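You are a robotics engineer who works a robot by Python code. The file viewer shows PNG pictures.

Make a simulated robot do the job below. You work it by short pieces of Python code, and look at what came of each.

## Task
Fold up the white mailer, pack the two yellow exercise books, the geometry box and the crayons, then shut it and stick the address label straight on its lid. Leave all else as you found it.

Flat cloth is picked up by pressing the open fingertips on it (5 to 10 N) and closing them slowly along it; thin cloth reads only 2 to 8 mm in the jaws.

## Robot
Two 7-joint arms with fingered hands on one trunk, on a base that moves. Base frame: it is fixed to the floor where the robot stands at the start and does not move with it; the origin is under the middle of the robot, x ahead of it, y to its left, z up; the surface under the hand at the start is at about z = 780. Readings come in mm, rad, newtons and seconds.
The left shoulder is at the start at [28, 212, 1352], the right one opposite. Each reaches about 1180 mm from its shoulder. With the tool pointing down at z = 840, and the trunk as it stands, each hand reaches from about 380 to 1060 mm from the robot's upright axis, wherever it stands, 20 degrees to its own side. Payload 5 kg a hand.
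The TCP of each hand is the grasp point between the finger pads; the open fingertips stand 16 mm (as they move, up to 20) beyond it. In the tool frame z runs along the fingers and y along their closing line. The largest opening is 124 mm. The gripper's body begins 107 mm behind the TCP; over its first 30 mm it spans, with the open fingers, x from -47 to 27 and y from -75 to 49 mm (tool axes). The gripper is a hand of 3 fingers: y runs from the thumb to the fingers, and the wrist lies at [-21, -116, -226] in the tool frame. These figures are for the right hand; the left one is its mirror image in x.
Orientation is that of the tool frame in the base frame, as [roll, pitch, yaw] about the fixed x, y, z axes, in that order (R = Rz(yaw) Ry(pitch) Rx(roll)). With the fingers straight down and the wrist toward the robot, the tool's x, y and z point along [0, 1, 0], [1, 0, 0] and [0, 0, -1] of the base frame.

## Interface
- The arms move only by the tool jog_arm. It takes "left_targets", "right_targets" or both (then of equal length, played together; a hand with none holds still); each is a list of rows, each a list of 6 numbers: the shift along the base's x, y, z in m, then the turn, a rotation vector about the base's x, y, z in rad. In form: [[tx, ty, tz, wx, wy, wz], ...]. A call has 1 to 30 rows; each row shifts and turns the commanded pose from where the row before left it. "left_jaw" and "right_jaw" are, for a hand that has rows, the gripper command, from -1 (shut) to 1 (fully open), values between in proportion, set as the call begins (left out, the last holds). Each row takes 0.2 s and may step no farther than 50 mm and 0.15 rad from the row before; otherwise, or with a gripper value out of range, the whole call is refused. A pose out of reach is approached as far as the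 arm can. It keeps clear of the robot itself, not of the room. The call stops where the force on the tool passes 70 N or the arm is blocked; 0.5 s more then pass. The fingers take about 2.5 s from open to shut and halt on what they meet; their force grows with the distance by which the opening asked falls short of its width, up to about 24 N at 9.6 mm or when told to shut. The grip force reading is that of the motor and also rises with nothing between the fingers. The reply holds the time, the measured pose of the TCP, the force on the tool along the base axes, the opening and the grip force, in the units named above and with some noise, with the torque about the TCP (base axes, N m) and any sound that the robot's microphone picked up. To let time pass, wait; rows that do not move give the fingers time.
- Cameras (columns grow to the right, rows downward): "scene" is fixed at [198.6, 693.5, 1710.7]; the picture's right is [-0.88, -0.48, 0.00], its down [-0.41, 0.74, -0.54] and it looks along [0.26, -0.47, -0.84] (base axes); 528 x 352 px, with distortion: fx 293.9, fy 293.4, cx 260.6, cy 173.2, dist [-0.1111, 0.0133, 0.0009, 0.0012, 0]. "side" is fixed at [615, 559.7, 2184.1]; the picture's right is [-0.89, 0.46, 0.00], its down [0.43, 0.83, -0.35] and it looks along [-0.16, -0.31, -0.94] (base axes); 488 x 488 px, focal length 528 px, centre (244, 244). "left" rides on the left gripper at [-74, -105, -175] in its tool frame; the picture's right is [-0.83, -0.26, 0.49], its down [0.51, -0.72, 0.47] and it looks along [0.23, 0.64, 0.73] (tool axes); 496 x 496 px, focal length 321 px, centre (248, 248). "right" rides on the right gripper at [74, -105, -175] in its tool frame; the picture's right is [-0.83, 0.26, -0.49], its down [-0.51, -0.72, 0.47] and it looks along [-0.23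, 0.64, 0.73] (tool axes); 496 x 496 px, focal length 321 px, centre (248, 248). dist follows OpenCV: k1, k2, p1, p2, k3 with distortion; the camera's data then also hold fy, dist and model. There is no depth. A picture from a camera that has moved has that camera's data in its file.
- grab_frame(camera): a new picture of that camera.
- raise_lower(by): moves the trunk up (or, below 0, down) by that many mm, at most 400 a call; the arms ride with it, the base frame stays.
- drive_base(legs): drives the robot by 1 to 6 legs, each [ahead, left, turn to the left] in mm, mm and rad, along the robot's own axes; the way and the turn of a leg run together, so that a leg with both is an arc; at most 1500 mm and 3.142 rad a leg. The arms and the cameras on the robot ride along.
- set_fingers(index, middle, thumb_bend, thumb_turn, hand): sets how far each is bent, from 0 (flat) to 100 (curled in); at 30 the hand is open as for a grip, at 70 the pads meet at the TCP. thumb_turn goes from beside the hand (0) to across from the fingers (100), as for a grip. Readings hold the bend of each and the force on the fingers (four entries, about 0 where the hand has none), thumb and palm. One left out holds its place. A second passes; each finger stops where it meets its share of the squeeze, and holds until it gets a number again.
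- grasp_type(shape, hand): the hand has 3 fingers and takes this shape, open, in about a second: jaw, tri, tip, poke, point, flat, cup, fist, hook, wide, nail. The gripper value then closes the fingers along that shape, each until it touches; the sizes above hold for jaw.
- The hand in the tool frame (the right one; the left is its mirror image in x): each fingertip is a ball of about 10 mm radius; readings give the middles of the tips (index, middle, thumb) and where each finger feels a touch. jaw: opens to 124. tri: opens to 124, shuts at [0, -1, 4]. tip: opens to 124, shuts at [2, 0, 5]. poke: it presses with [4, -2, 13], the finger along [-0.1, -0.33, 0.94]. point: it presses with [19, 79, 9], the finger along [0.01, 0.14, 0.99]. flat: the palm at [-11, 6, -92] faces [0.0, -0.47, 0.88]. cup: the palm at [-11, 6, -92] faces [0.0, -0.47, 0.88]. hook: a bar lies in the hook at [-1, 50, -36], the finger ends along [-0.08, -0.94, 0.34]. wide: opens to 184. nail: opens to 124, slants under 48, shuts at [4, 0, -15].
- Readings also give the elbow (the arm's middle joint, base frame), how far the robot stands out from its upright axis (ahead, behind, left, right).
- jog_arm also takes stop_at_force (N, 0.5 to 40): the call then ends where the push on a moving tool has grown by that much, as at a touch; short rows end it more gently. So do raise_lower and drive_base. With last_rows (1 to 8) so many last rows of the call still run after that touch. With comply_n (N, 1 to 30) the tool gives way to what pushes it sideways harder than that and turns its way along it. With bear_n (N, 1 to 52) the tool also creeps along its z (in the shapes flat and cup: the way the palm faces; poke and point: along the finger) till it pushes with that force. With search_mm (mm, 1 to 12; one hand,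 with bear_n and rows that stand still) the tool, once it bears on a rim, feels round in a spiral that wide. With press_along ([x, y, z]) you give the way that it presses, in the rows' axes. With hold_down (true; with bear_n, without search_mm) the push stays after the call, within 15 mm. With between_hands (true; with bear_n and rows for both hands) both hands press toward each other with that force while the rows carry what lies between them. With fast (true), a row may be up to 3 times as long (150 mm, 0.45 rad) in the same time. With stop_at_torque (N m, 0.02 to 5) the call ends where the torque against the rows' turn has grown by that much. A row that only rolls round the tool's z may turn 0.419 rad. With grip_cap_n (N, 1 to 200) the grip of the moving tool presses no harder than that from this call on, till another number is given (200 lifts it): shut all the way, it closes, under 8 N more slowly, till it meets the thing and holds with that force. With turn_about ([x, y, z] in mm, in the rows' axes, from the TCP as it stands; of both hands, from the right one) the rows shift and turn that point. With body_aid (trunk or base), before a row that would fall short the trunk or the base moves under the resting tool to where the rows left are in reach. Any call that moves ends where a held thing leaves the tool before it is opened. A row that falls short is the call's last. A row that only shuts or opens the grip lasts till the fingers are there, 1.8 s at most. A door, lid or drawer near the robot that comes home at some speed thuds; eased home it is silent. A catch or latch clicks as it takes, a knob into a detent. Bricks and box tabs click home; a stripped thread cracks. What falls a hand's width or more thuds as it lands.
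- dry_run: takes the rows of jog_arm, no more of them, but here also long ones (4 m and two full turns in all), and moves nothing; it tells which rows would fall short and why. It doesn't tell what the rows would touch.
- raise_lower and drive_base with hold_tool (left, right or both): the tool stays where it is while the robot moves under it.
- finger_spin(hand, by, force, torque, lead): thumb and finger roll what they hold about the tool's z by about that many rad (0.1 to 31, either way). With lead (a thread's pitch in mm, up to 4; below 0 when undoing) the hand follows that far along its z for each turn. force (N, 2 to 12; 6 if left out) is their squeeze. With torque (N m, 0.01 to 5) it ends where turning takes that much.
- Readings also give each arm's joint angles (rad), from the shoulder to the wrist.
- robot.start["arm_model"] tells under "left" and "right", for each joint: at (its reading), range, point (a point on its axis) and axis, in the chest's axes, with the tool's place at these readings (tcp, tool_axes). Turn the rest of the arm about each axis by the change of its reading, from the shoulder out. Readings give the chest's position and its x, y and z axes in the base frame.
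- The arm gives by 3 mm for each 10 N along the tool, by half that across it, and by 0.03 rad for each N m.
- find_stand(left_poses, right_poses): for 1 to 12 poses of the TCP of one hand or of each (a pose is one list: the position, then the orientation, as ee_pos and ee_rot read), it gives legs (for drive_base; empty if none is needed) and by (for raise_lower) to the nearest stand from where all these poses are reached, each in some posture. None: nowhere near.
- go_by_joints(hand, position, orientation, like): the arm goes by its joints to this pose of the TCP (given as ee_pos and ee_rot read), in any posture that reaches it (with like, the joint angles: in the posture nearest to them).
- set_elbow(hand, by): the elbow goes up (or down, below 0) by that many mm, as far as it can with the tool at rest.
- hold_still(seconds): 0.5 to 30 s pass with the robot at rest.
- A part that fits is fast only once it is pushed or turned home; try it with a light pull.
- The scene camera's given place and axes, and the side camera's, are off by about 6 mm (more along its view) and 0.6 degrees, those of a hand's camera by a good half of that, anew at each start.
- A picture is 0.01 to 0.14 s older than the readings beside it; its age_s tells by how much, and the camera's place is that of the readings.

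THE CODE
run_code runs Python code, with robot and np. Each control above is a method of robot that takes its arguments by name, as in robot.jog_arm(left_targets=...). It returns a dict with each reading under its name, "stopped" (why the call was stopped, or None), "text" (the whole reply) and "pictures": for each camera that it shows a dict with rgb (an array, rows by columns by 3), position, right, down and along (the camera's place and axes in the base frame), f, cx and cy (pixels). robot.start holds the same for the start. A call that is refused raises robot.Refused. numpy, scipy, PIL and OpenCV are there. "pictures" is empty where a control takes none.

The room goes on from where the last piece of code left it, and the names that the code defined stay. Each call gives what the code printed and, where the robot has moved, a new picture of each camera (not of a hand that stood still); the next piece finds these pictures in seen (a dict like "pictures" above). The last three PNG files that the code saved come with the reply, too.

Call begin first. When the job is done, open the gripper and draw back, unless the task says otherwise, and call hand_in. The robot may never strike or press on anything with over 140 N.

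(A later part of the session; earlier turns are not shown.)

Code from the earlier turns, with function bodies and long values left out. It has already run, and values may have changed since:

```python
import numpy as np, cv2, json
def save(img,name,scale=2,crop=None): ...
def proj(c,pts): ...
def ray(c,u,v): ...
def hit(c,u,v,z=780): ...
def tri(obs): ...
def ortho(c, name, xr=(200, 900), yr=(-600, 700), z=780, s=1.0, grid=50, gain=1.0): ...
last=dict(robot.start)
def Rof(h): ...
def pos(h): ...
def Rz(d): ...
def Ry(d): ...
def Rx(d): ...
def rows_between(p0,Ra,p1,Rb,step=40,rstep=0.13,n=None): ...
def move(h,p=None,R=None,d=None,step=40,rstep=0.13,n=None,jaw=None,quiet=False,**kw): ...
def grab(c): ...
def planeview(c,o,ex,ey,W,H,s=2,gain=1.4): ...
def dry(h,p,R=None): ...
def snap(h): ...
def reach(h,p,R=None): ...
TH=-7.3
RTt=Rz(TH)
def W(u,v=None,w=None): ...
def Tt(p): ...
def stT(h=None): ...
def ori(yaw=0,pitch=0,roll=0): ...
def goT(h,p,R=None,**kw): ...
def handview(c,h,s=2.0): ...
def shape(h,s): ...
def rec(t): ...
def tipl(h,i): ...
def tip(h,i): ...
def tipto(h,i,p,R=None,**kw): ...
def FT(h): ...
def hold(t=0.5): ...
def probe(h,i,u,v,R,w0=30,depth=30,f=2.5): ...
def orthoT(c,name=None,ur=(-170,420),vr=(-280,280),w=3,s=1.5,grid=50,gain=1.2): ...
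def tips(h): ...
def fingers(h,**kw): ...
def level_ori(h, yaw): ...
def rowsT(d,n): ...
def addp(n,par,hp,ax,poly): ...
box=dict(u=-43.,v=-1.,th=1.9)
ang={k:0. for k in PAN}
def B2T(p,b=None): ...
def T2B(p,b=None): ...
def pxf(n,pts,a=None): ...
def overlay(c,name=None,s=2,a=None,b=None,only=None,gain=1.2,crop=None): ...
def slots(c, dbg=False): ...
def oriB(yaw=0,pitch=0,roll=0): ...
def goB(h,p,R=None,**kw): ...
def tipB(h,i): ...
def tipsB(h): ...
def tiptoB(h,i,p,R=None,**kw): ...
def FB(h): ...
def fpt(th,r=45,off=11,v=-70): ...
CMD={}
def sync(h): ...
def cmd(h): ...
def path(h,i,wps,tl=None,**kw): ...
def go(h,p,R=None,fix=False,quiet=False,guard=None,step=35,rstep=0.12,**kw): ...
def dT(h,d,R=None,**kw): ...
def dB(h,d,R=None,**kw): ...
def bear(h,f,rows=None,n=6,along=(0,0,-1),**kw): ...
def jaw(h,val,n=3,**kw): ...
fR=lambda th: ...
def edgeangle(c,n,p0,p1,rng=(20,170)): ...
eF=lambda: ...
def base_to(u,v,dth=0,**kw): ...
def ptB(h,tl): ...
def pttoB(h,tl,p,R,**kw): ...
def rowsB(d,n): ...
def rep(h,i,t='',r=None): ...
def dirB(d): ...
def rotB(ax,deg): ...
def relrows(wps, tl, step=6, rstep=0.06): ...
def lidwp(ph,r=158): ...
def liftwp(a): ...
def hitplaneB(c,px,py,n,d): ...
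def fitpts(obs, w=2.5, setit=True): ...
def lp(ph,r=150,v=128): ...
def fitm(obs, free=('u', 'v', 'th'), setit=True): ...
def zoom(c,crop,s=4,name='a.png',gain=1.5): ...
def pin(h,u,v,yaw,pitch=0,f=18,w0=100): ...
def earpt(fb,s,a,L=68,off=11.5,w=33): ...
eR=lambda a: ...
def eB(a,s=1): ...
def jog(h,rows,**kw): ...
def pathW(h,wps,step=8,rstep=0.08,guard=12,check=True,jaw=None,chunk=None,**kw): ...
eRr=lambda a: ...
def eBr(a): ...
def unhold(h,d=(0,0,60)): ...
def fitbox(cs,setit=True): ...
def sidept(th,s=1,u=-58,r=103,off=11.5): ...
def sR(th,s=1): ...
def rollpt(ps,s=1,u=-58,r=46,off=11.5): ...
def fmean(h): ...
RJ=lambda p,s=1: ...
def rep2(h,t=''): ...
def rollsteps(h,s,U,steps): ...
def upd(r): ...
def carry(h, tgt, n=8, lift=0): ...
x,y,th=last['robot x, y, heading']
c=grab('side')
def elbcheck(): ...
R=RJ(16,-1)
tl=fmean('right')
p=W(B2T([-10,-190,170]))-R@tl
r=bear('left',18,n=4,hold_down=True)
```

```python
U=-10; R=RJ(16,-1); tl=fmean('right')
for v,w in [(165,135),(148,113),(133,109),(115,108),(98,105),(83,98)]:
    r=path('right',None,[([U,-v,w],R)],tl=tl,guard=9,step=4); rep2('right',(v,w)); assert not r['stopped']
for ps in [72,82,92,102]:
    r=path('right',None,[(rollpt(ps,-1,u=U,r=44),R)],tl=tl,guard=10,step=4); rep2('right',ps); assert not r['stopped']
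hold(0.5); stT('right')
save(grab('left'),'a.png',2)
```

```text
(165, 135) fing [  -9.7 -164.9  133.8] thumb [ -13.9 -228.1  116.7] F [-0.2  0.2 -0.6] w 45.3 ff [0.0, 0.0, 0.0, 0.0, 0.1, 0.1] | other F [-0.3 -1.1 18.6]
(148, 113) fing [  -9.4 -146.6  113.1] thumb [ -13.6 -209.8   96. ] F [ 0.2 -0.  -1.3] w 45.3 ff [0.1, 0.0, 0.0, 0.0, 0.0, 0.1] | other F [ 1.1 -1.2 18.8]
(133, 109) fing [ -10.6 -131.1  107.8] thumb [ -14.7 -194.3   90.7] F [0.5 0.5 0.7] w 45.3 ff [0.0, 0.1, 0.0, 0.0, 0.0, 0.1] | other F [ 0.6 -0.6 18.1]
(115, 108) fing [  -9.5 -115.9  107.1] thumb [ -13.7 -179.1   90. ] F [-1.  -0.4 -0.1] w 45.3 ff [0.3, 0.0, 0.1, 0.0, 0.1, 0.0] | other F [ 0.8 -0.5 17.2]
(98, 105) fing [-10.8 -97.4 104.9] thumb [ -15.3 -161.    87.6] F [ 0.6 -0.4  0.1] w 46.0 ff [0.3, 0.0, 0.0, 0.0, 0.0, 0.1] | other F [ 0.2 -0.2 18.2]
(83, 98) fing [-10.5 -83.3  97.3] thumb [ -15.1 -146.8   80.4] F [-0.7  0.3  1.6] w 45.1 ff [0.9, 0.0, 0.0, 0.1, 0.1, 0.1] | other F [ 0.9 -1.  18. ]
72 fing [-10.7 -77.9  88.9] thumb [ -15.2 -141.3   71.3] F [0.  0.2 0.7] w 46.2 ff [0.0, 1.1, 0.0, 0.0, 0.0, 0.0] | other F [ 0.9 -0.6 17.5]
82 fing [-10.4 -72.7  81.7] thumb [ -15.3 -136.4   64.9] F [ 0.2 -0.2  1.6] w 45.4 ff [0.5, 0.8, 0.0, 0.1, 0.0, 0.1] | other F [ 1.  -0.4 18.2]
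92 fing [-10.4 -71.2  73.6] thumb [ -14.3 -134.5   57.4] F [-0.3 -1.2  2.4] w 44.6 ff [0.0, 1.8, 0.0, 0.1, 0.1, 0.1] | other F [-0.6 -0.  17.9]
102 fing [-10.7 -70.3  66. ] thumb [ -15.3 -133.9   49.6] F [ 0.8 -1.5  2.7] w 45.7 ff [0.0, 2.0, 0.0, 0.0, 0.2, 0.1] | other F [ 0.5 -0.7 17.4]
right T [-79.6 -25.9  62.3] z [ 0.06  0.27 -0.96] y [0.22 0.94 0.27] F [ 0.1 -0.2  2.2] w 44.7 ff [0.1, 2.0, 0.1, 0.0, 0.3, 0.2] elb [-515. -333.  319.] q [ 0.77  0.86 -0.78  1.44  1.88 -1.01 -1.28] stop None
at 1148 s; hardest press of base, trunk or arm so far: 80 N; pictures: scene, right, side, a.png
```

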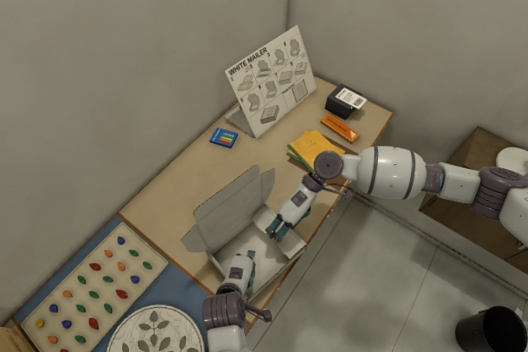

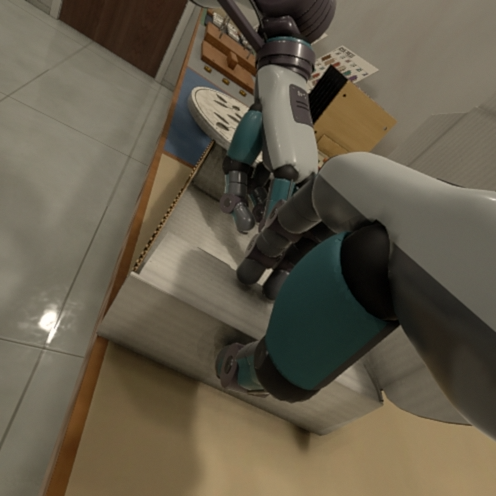

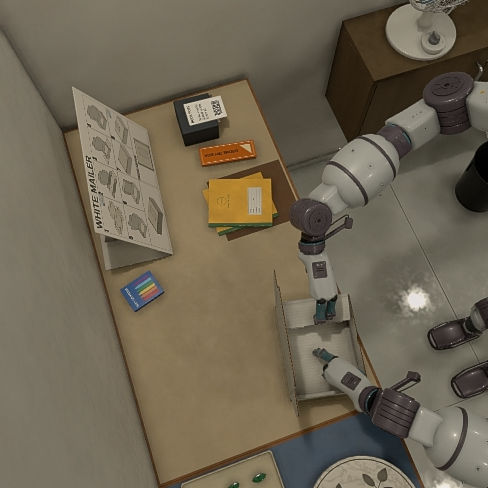

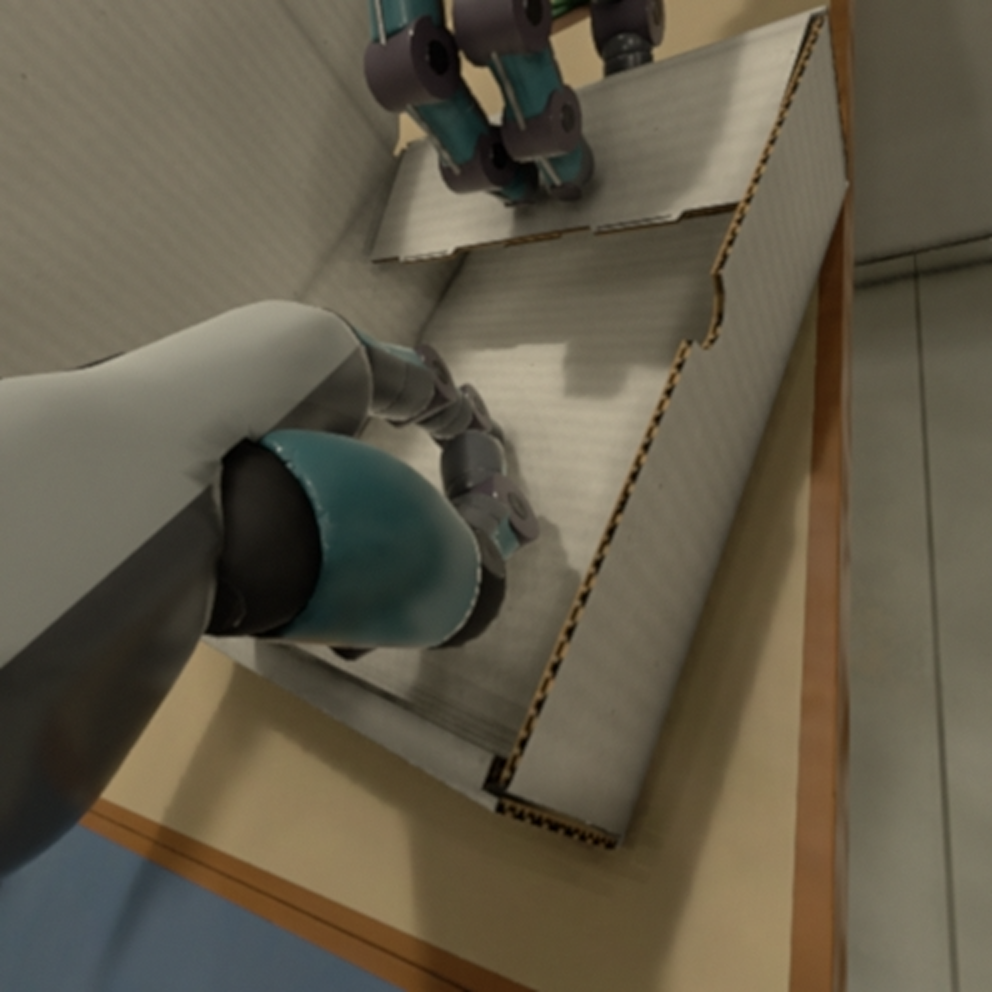

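```python
r=rollsteps('right',-1,U,[(112,45,14,45),(122,40,12,45),(132,35,9.5,41),(141,31,7,36),(150,28,5,31),(157,26,3.5,26),(164,24,2,21)])
print(r['stopped']); hold(0.5); rep2('right'); stT('right')
save(grab('left'),'a.png',2)
```

```text
112 fing [ -7.  -69.5  61.2] thumb [ -10.3 -133.    46.4] F [-0.7  0.3  1.6] w 45.7 ff [0.1, 1.8, 0.0, 0.0, 0.2, 0.0] | other F [ 0.8 -0.2 18. ]
122 fing [ -8.9 -70.3  52.1] thumb [ -12.5 -134.    40.4] F [0.2 0.3 1.8] w 44.6 ff [0.1, 2.2, 0.0, 0.0, 0.1, 0.0] | other F [ 1.7  0.3 17.5]
132 fing [ -7.5 -73.7  46. ] thumb [ -11.2 -131.9   37.5] F [ 0.3 -0.5  4.1] w 42.6 ff [1.8, 1.6, 0.0, 0.0, 2.7, 0.0] | other F [ 0.2 -0.  18.9]
141 fing [ -9.  -76.8  38.7] thumb [ -12.6 -130.7   34.8] F [-0.  -1.1  5.3] w 35.8 ff [2.2, 1.6, 0.0, 0.1, 2.3, 0.0] | other F [ 1.8  0.2 17.3]
150 fing [ -6.4 -79.6  33.1] thumb [  -9.5 -131.7   29.7] F [0.1 1.3 3.7] w 35.0 ff [2.6, 1.0, 0.0, 0.0, 1.1, 0.1] | other F [ 2.5 -0.6 17.6]
157 fing [ -7.6 -89.5  28. ] thumb [ -11.1 -131.7   28.6] F [ 1.6 -1.5  2.3] w 30.3 ff [2.7, 1.2, 0.0, 0.1, 6.4, 0.1] | other F [ 1.   0.7 19.6]
164 fing [ -7.7 -92.4  27.8] thumb [ -10.6 -131.9   27.3] F [-0.8 -0.3  6.8] w 24.3 ff [5.7, 3.3, 0.0, 0.1, 8.6, 0.0] | other F [ 1.8 -0.2 17.2]
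None
 fing [ -8.1 -91.6  27.6] thumb [ -10.7 -132.3   27.4] F [-1.   1.1  8.3] w 23.8 ff [5.2, 3.6, 0.0, 0.1, 6.4, 0.0] | other F [-0.1  0.1 18.2]
right T [-78.7 -36.1  31. ] z [ 0.01  0.03 -1.  ] y [0.22 0.97 0.03] F [-0.7  1.3  8.3] w 23.8 ff [5.2, 3.6, 0.0, 0.1, 6.4, 0.0] elb [-486. -323.  334.] q [ 0.86  0.84 -0.91  1.44  1.63 -1.05 -1.09] stop None
at 1156 s; hardest press of base, trunk or arm so far: 80 N; pictures: scene, right, side, a.png
```

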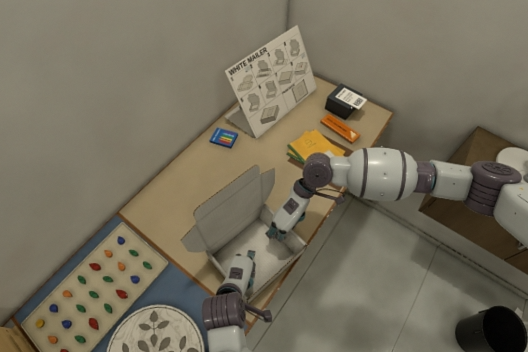

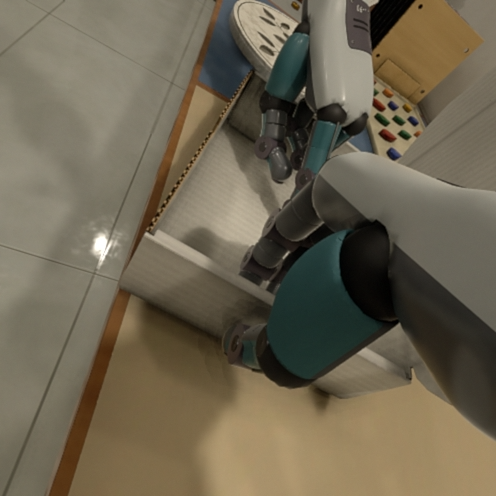

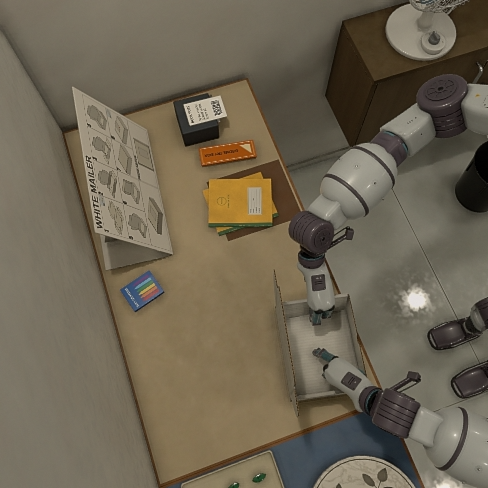

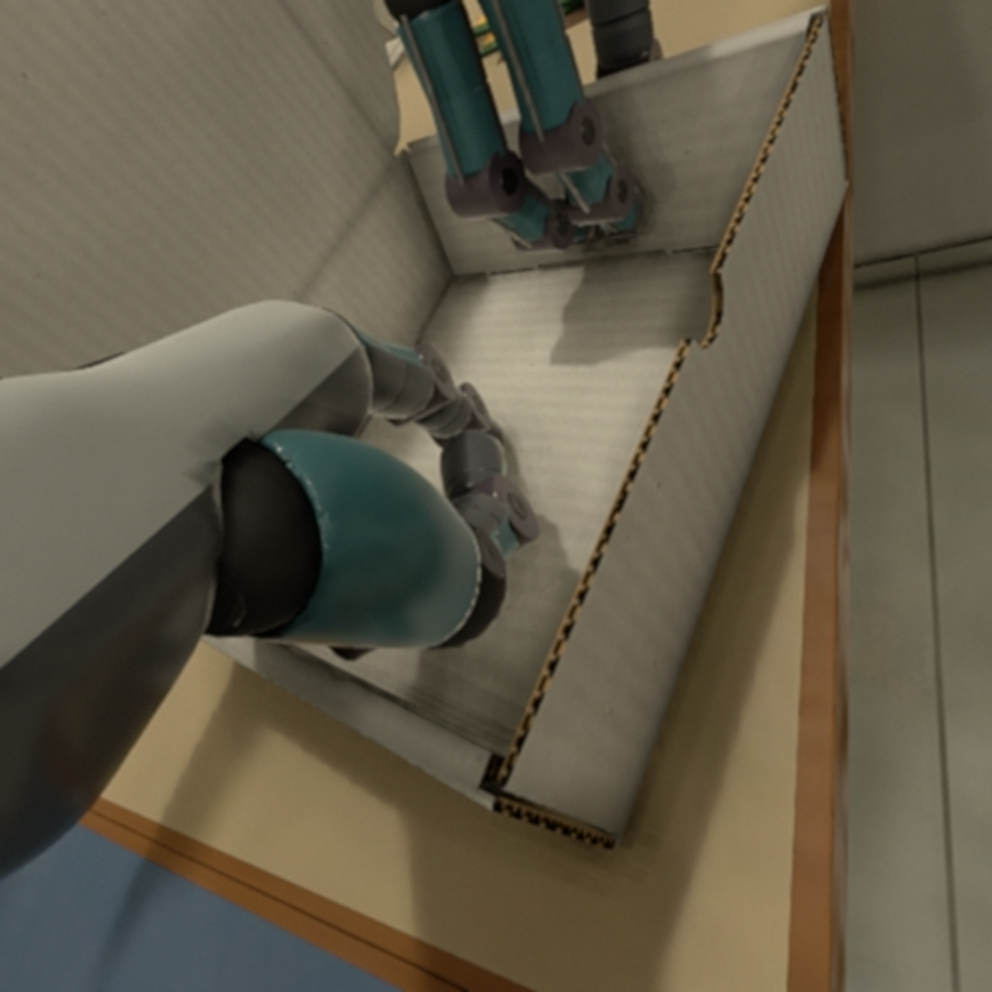

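```python
op=30; jaw('right',op/62-1,n=4); hold(0.5); rep2('right'); sync('right')
tl=np.array([0,-(op/2+10.5),4.2])
r=path('right',None,[([U,-133,17],RJ(0,-1))],tl=tl,guard=14,step=3); rep2('right'); assert not r['stopped']
jaw('right',-1,n=6); hold(0.5); rep2('right')
for k in range(10):
    r=jog('right',rowsB([[0,-2,0]]) if False else [list(RTt@Rz(box['th'])@np.array([0,-0.002,0]))+[0,0,0],[0]*6],right_jaw=-1)
    rep2('right',k)
    f=(tipB('right',0)+tipB('right',1))/2
    if f[1]<-109 or abs(FB('right')[1])>11: break
save(grab('left'),'a.png',2)
```

```text
fing [ -8.1 -86.8  29.3] thumb [ -12.  -135.2   28.2] F [0.8 1.6 1.2] w 29.2 ff [1.9, 0.4, 0.0, 0.0, 0.1, 0.0] | other F [ 0.5 -0.1 17.6]
 fing [ -5.8 -85.   14.9] thumb [  -9.6 -132.8   15.1] F [0.8 1.3 4.8] w 29.7 ff [4.7, 0.0, 0.1, 0.0, 0.6, 0.0] | other F [-0.7  0.7 19. ]
 fing [ -6.4 -90.7  14.1] thumb [ -10.2 -131.8   14.6] F [ 0.6 -2.   4.9] w 24.4 ff [15.4, 3.8, 0.0, 0.0, 19.6, 0.1] | other F [ 0.1  0.7 18.2]
0 fing [ -6.4 -91.   16.1] thumb [  -9.4 -130.3   16.6] F [-2.2 -0.4  4.2] w 23.8 ff [16.4, 4.2, 0.0, 0.0, 18.0, 0.1] | other F [-0.3  0.5 18.4]
1 fing [ -6.  -92.4  14.4] thumb [ -10.1 -131.8   15.2] F [0.5 2.2 2.9] w 23.4 ff [17.6, 4.5, 0.0, 0.1, 16.9, 0.1] | other F [ 1.2  0.1 18. ]
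2 fing [ -6.  -92.6  14.8] thumb [ -10.2 -130.3   15.1] F [0.8 4.4 4. ] w 19.3 ff [18.9, 5.9, 0.1, 0.0, 18.0, 0.0] | other F [ 1.2  0.1 17.4]
3 fing [ -7.8 -94.8  13.6] thumb [ -11.4 -132.4   13.9] F [-1.   4.7  4.9] w 19.3 ff [20.0, 6.1, 0.0, 0.0, 17.3, 0.0] | other F [ 0.3 -0.6 17.9]
4 fing [ -6.6 -94.6  15.3] thumb [  -9.2 -131.6   16.3] F [0.7 7.2 4.1] w 18.7 ff [20.2, 6.2, 0.1, 0.1, 15.3, 0.0] | other F [ 0.7 -0.6 18.9]
5 fing [ -6.4 -99.1  13.2] thumb [ -11.5 -132.8   14.6] F [-0.1  7.7  2.3] w 19.5 ff [19.4, 6.0, 0.1, 0.0, 14.3, 0.0] | other F [ 0.8 -1.5 18.2]
6 fing [  -4.9 -100.5   13.9] thumb [  -9.2 -133.    16.2] F [0.5 9.4 2.2] w 19.5 ff [20.6, 6.0, 0.1, 0.1, 12.9, 0.1] | other F [ 0.4 -1.4 17.9]
7 fing [  -5.7 -101.1   14.3] thumb [  -9.9 -133.6   16.4] F [1.4 9.6 2.4] w 19.5 ff [20.8, 5.9, 0.0, 0.0, 11.5, 0.1] | other F [-0.2 -2.2 18.1]
8 fing [  -6.5 -103.6   13.7] thumb [ -10.7 -134.7   14.9] F [ 0.1 10.1  2.1] w 19.8 ff [20.6, 5.8, 0.0, 0.1, 11.0, 0.0] | other F [-0.2 -4.6 17.9]
9 fing [  -7.2 -109.1   13.9] thumb [ -10.6 -134.8   15. ] F [0.8 8.8 1.5] w 13.7 ff [20.9, 5.2, 0.1, 0.0, 11.7, 0.0] | other F [ 0.3 -5.1 16.5]
at 1170 s; hardest press of base, trunk or arm so far: 80 N; pictures: scene, right, left, side, a.png
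```

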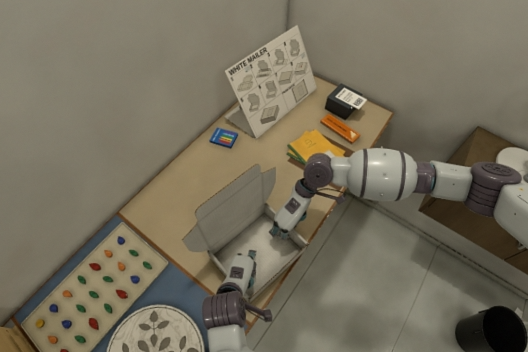

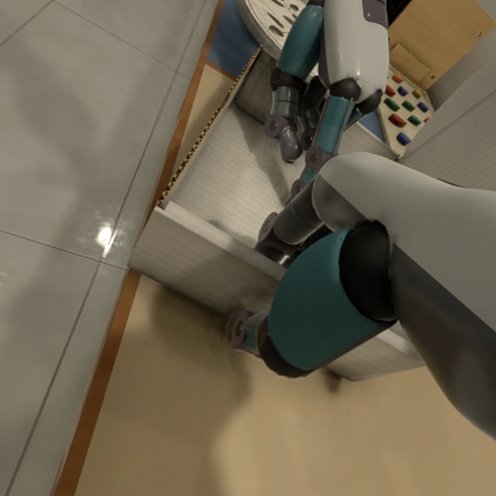

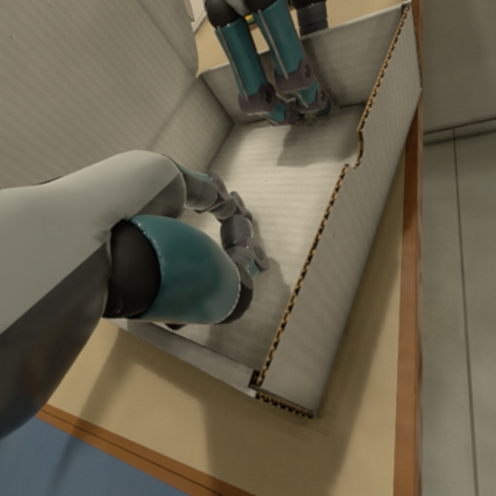

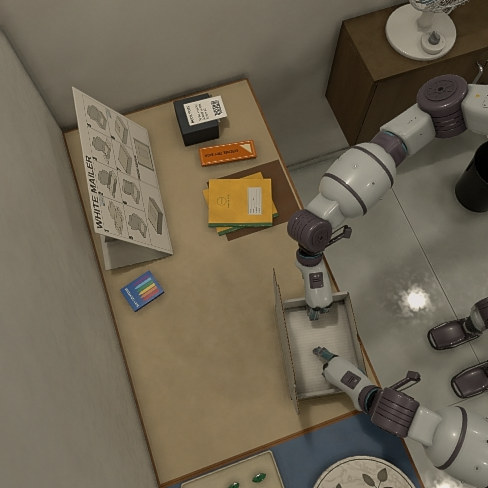

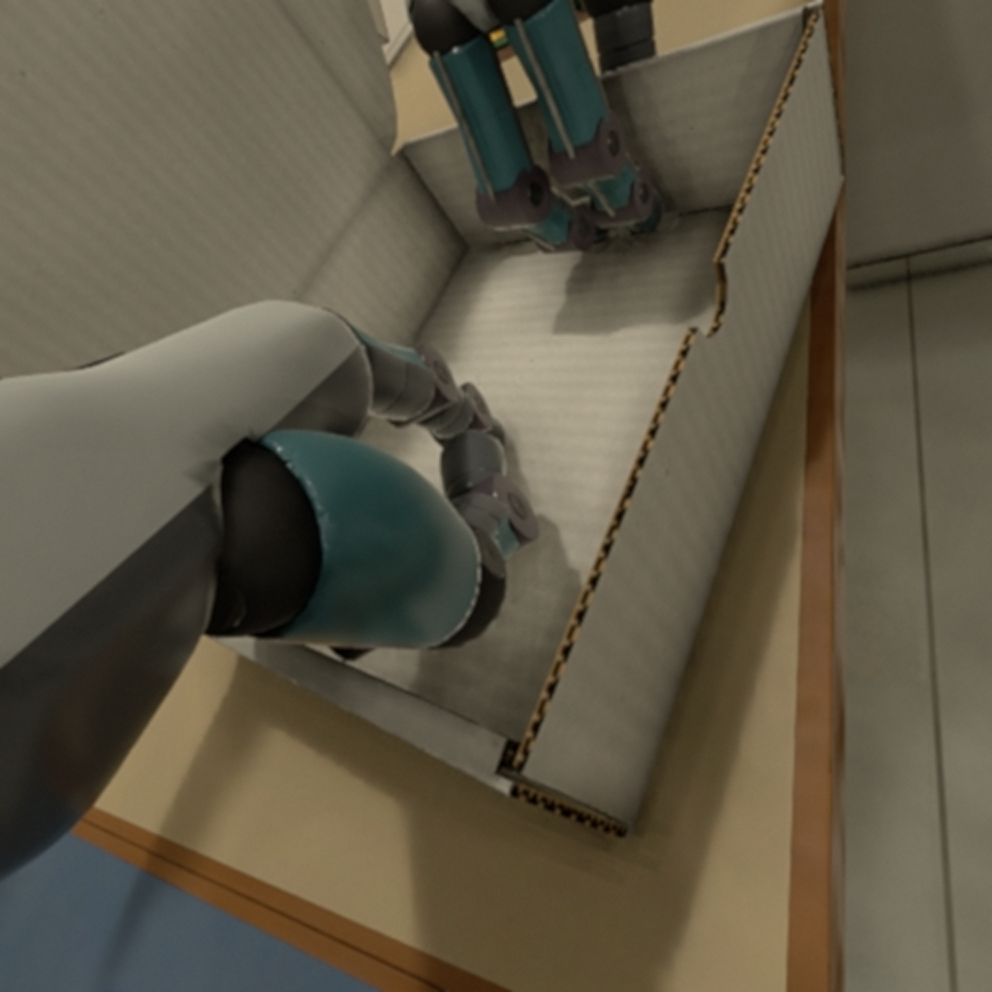

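```python
def stepB(h,d,**kw): return jog(h,[list(RTt@Rz(box['th'])@np.array(d)/1000)+[0,0,0],[0]*6],**kw)
for k in range(2):
    stepB('right',[0,-1.5,0],right_jaw=-1); rep2('right',k)
stepB('right',[0,5,0],right_jaw=-1); rep2('right','back')
jaw('right',-0.4,n=6); hold(0.6); rep2('right','open')
save(grab('left'),'a.png',2)
```

```text
0 fing [  -5.7 -111.7   14.2] thumb [ -10.5 -136.3   15.9] F [ 2.  11.7  2.2] w 11.8 ff [26.1, 7.2, 0.0, 0.0, 12.7, 0.1] | other F [-1.4 -5.8 17.5]
1 fing [  -6.4 -112.1   14.5] thumb [ -10.6 -136.7   16. ] F [ 2.7 15.   2.2] w 11.7 ff [27.2, 8.2, 0.0, 0.1, 11.4, 0.1] | other F [-0.8 -6.5 18.1]
back fing [  -6.1 -112.4   14.1] thumb [ -10.6 -136.    15.9] F [1.3 7.5 2.7] w 11.6 ff [24.6, 6.6, 0.1, 0.1, 14.4, 0.1] | other F [-0.3 -5.6 18.5]
>>> heard: click, click
SOUND ['heard: click, click']
open fing [ -6.3 -97.5  13.5] thumb [  -9.9 -154.    14.5] F [-0.6 -0.6  0.9] w 37.2 ff [1.1, 0.1, 0.0, 0.1, 0.1, 0.0] | other F [-1.1 -5.1 19.8]
at 1175 s; hardest press of base, trunk or arm so far: 80 N; pictures: scene, right, side, a.png
```

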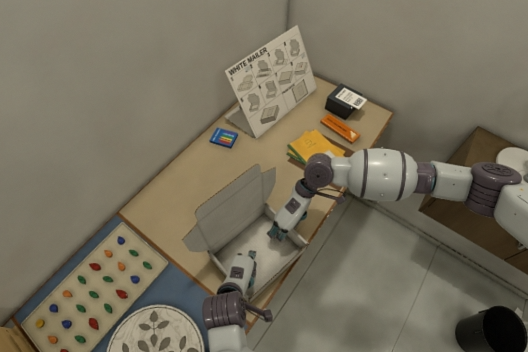

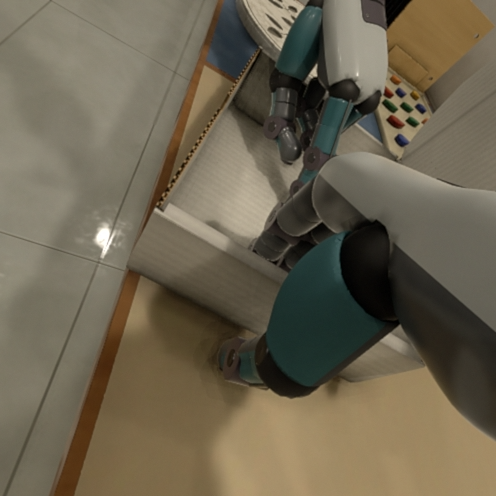

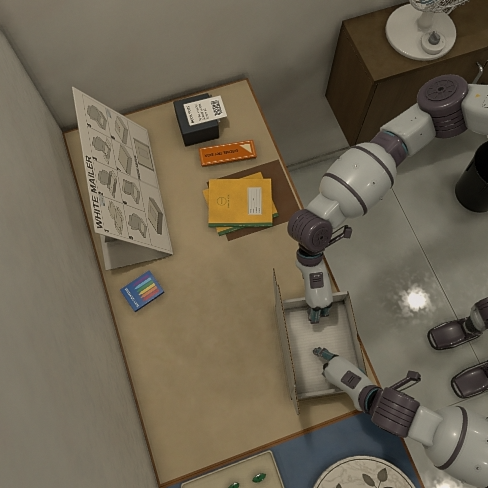

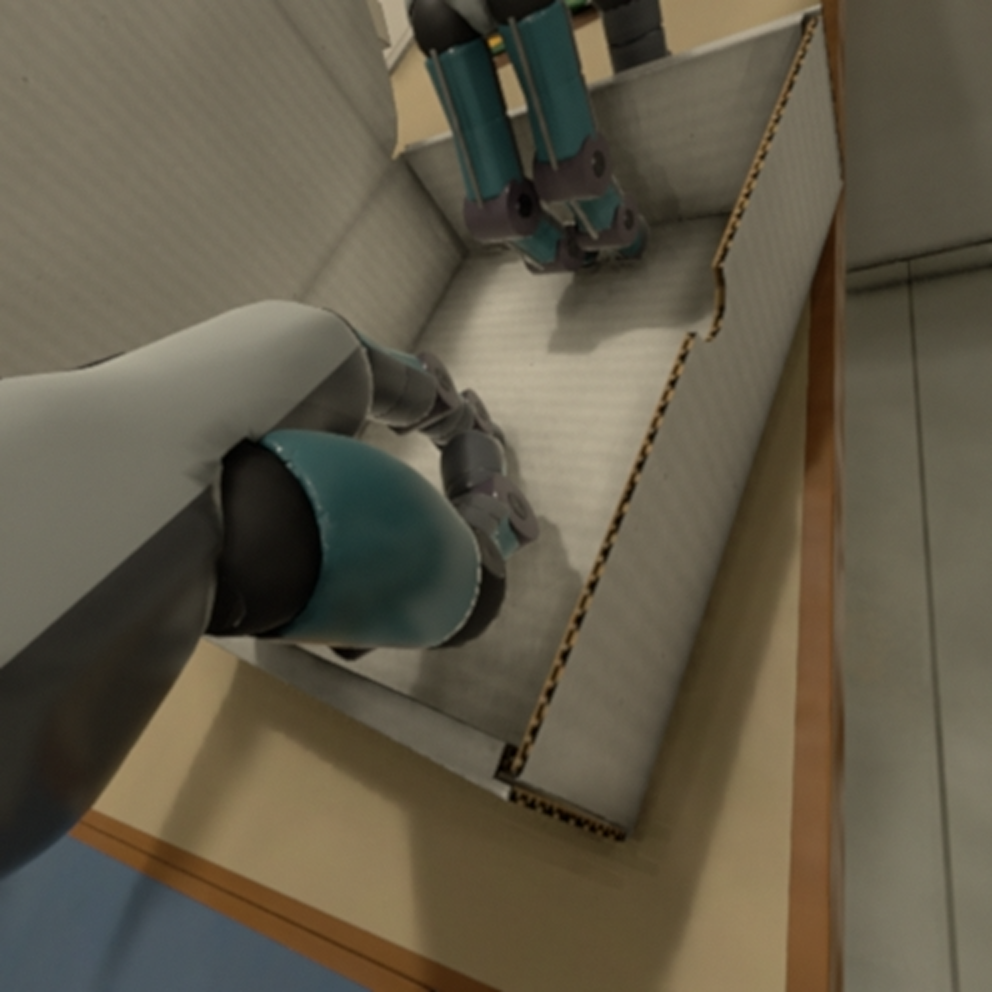

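```python
sync('right'); r=dB('right',[0,4,0],guard=10)
r=dB('right',[0,0,130],guard=10); assert not r['stopped']
ang.update(oR=90,sR=90,iR=90)
unhold('left',(0,-2,90))
stT()
cr=snap('right'); cl=snap('left')
overlay(cl,'a.png',2,only=['F','B','oR','iR','oL','iL','base','lid'])
overlay(cr,'b.png',2,only=['F','B','oR','iR','oL','iL','base','lid'])
```

```text
right T [-78.5 -47.2  18.1] z [ 0.01  0.   -1.  ] y [0.23 0.97 0.  ] F [ 0.3 -2.3  4.5] w 37.1 ff [4.2, 0.2, 0.0, 0.0, 0.0, 0.0] elb [-489. -322.  330.] q [ 0.85  0.84 -0.91  1.42  1.6  -1.05 -1.1 ] stop None
right T [-77.7 -45.6 145.4] z [ 0.01 -0.   -1.  ] y [ 0.23  0.97 -0.  ] F [-0.7  0.4 -0.3] w 37.1 ff [0.0, 0.0, 0.1, 0.0, 0.0, 0.0] elb [-484. -351.  375.] q [ 0.95  0.93 -0.87  1.6   1.62 -1.16 -0.93] stop None
left T [-59.8 155.8  82.8] z [-0. -0. -1.] y [ 0.53 -0.85  0.  ] F [ 0.1 -0.5 -0.5] w 118.8 ff [0.0, 0.1, 0.1, 0.1, 0.1, 0.1] elb [-413.  579.  254.] q [ 0.9   0.36 -0.92  1.57  0.88 -1.12 -0.18] stop None
right T [-75.4 -45.4 144.8] z [ 0. -0. -1.] y [0.23 0.97 0.  ] F [0.  0.7 0.5] w 37.1 ff [0.1, 0.1, 0.0, 0.1, 0.0, 0.0] elb [-484. -351.  375.] q [ 0.95  0.93 -0.87  1.6   1.62 -1.16 -0.93] stop None
at 1186 s; hardest press of base, trunk or arm so far: 80 N; pictures: scene, right, left, side, a.png, b.png
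```

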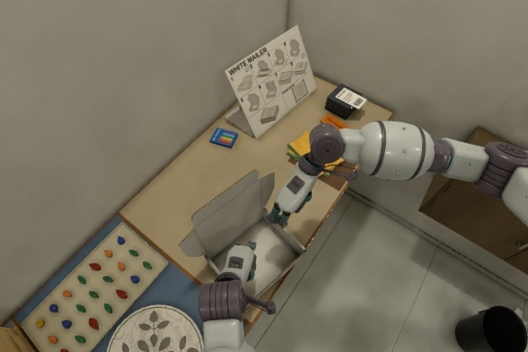

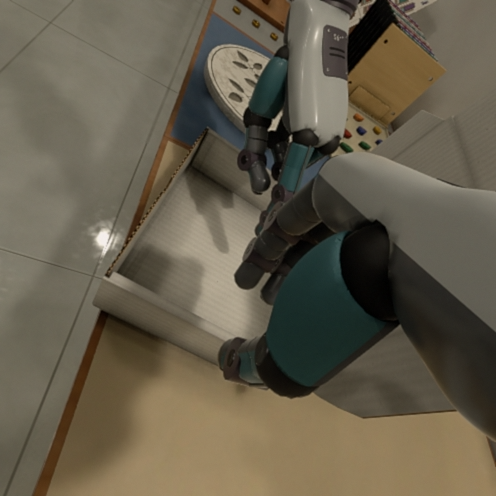

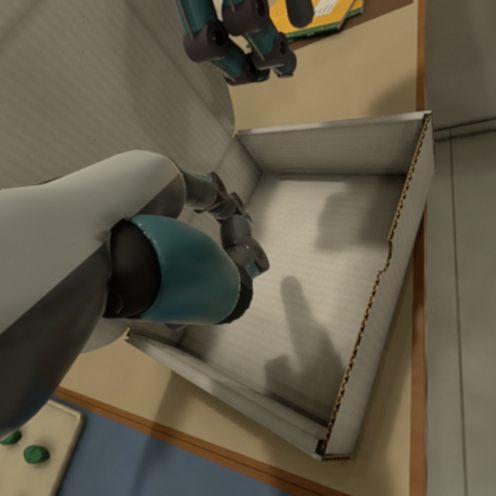

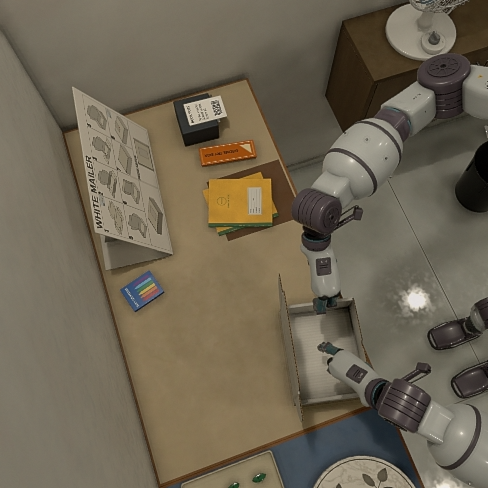

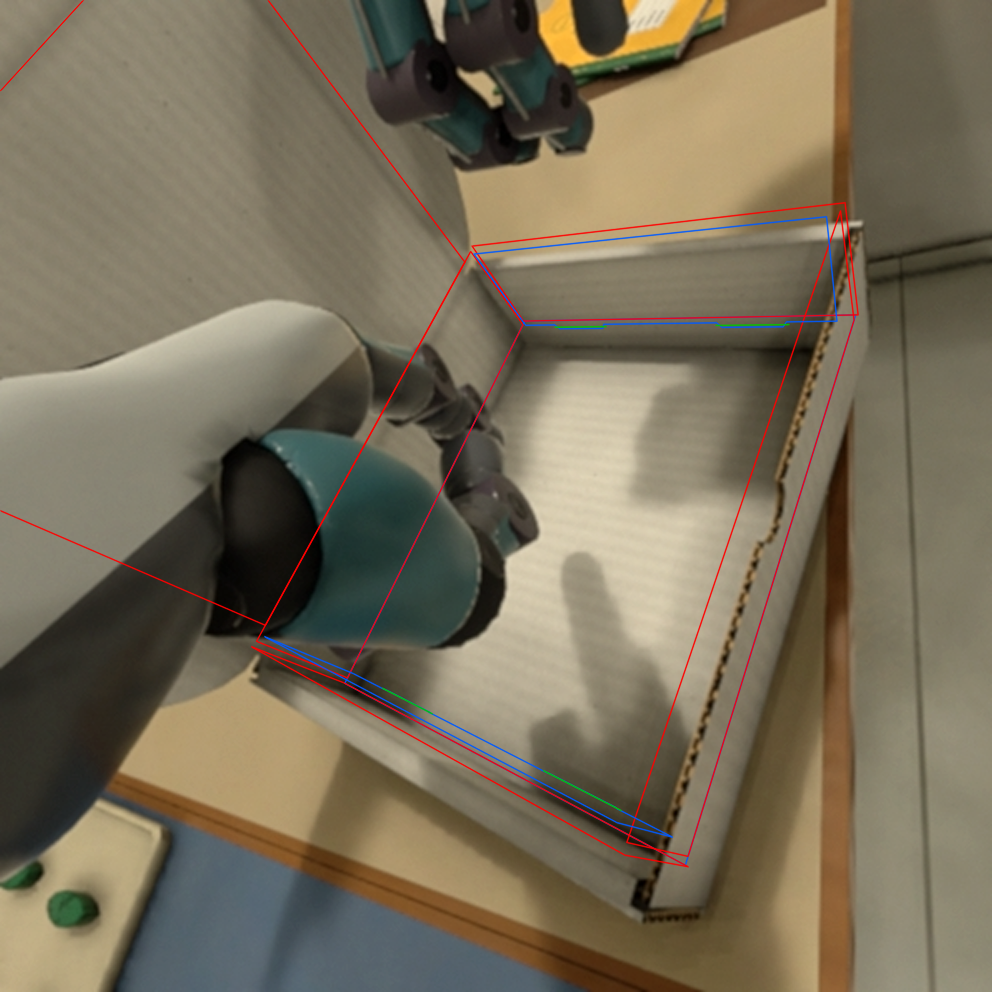

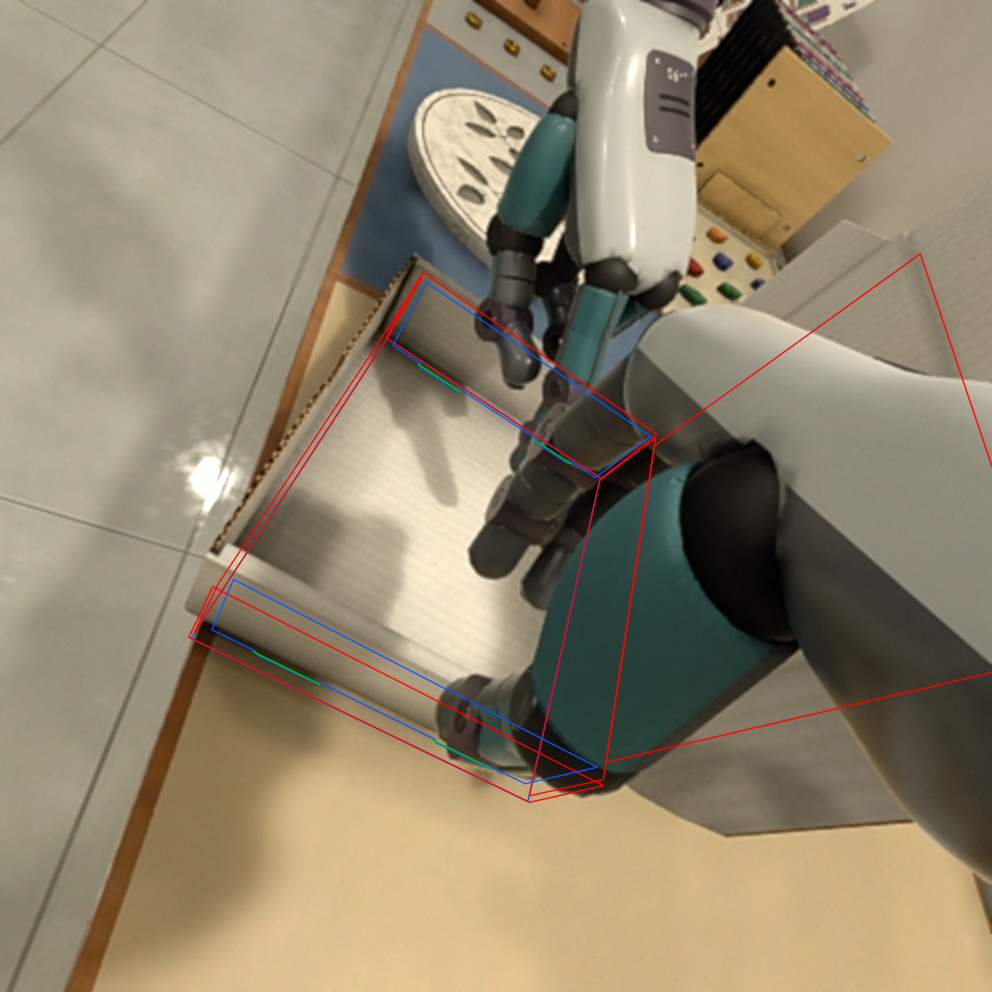

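```python
am=robot.start['arm_model']
fitm([(cl,645/2,913/2,'F',(-157.5,119)),(cl,858/2,228/2,'F',(-157.5,-119)),(cl,472/2,265/2,'B',(157.5,-119)),(cr,216/2,551/2,'F',(-157.5,-119)),(cr,416/2,258/2,'F',(-157.5,119))])
sync('left'); r=dB('left',[-40,30,70],guard=8); assert not r['stopped']
# right hand: above/before the books
r=goT('right',[-120,-200,170],ori(40,10),guard=8,chunk=40); assert not r['stopped']
r=goT('right',[-70,-330,150],ori(-10,10),guard=8,chunk=40); assert not r['stopped']
c1=snap('right'); save(c1,'a.png',2)
```

```text
fit {'u': -48.4, 'v': 85.8, 'th': -12.6} res [ 0.1 -2.2 -0.5  1.7 -0.4  1.4 -0.9 -2.2 -1.2 -0.8]
left T [-92.7 195.8 152.3] z [-0. -0. -1.] y [ 0.53 -0.85  0.  ] F [-0.2 -0.  -1.2] w 118.8 ff [0.0, 0.1, 0.0, 0.0, 0.0, 0.0] elb [-419.  626.  268.] q [ 0.91  0.46 -0.87  1.77  0.92 -1.23 -0.1 ] stop None
right T [-120.7 -201.3  170.6] z [ 0.12  0.1  -0.99] y [0.75 0.64 0.16] F [-0.1 -0.3  0.1] w 37.1 ff [0.1, 0.0, 0.0, 0.0, 0.0, 0.0] elb [-634. -448.  475.] q [ 0.63  1.34 -0.73  1.79  1.69 -0.61 -0.54] stop None
right T [ -68.2 -332.1  147.5] z [ 0.16 -0.03 -0.99] y [ 0.97 -0.17  0.16] F [-0.2  0.7 -0.5] w 37.1 ff [0.0, 0.0, 0.0, 0.0, 0.1, 0.1] elb [-637. -442.  456.] q [ 0.54  1.3  -0.64  1.75  0.67 -0.71  0.86] stop None
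at 1211 s; hardest press of base, trunk or arm so far: 80 N; pictures: scene, right, left, side, a.png
```

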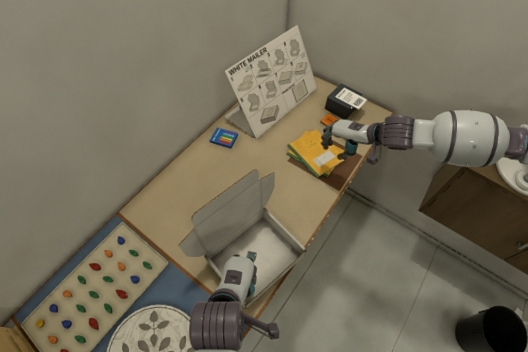

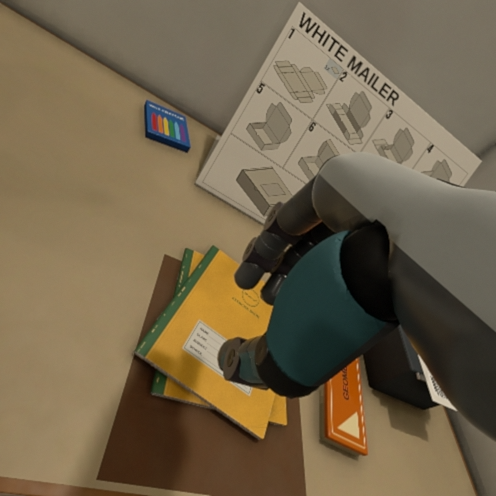

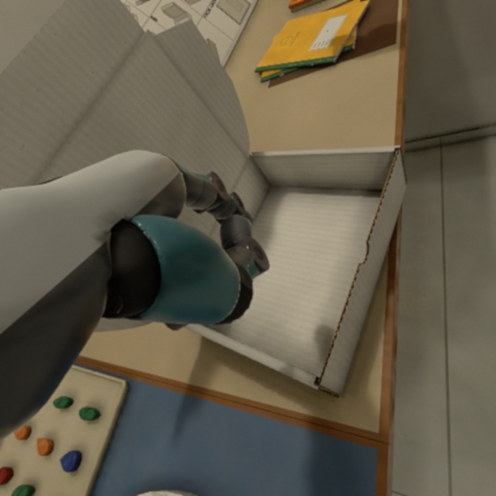

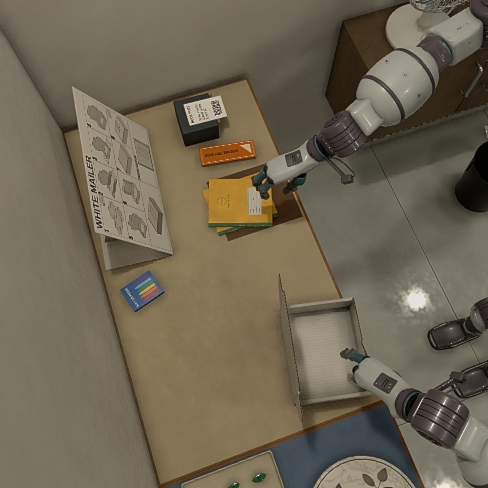

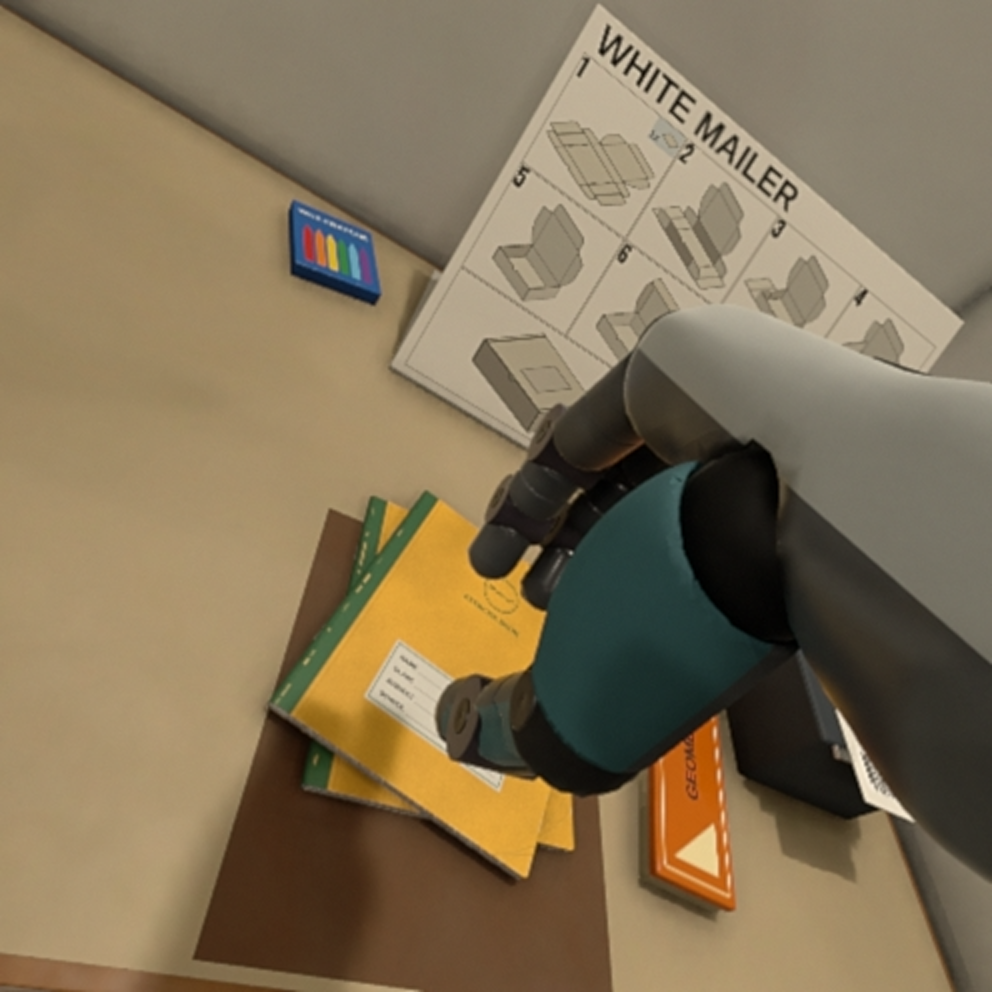

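```python
orthoT(c1,'a.png',ur=(-180,160),vr=(-620,-250),w=8,s=2.6)
r=goT('right',[-60,-470,170],ori(-25,8),guard=8,chunk=40); assert not r['stopped']
c2=snap('right'); orthoT(c2,'b.png',ur=(-180,160),vr=(-620,-250),w=8,s=2.6)
```

```text
right T [ -59.3 -471.2  168.3] z [ 0.12 -0.05 -0.99] y [ 0.9  -0.42  0.13] F [ 0.5  0.3 -0.3] w 37.1 ff [0.1, 0.0, 0.0, 0.1, 0.1, 0.1] elb [-628. -449.  468.] q [ 0.58  1.32 -0.59  1.53  0.79 -0.77  0.83] stop None
at 1220 s; hardest press of base, trunk or arm so far: 80 N; pictures: scene, right, side, a.png, b.png
```

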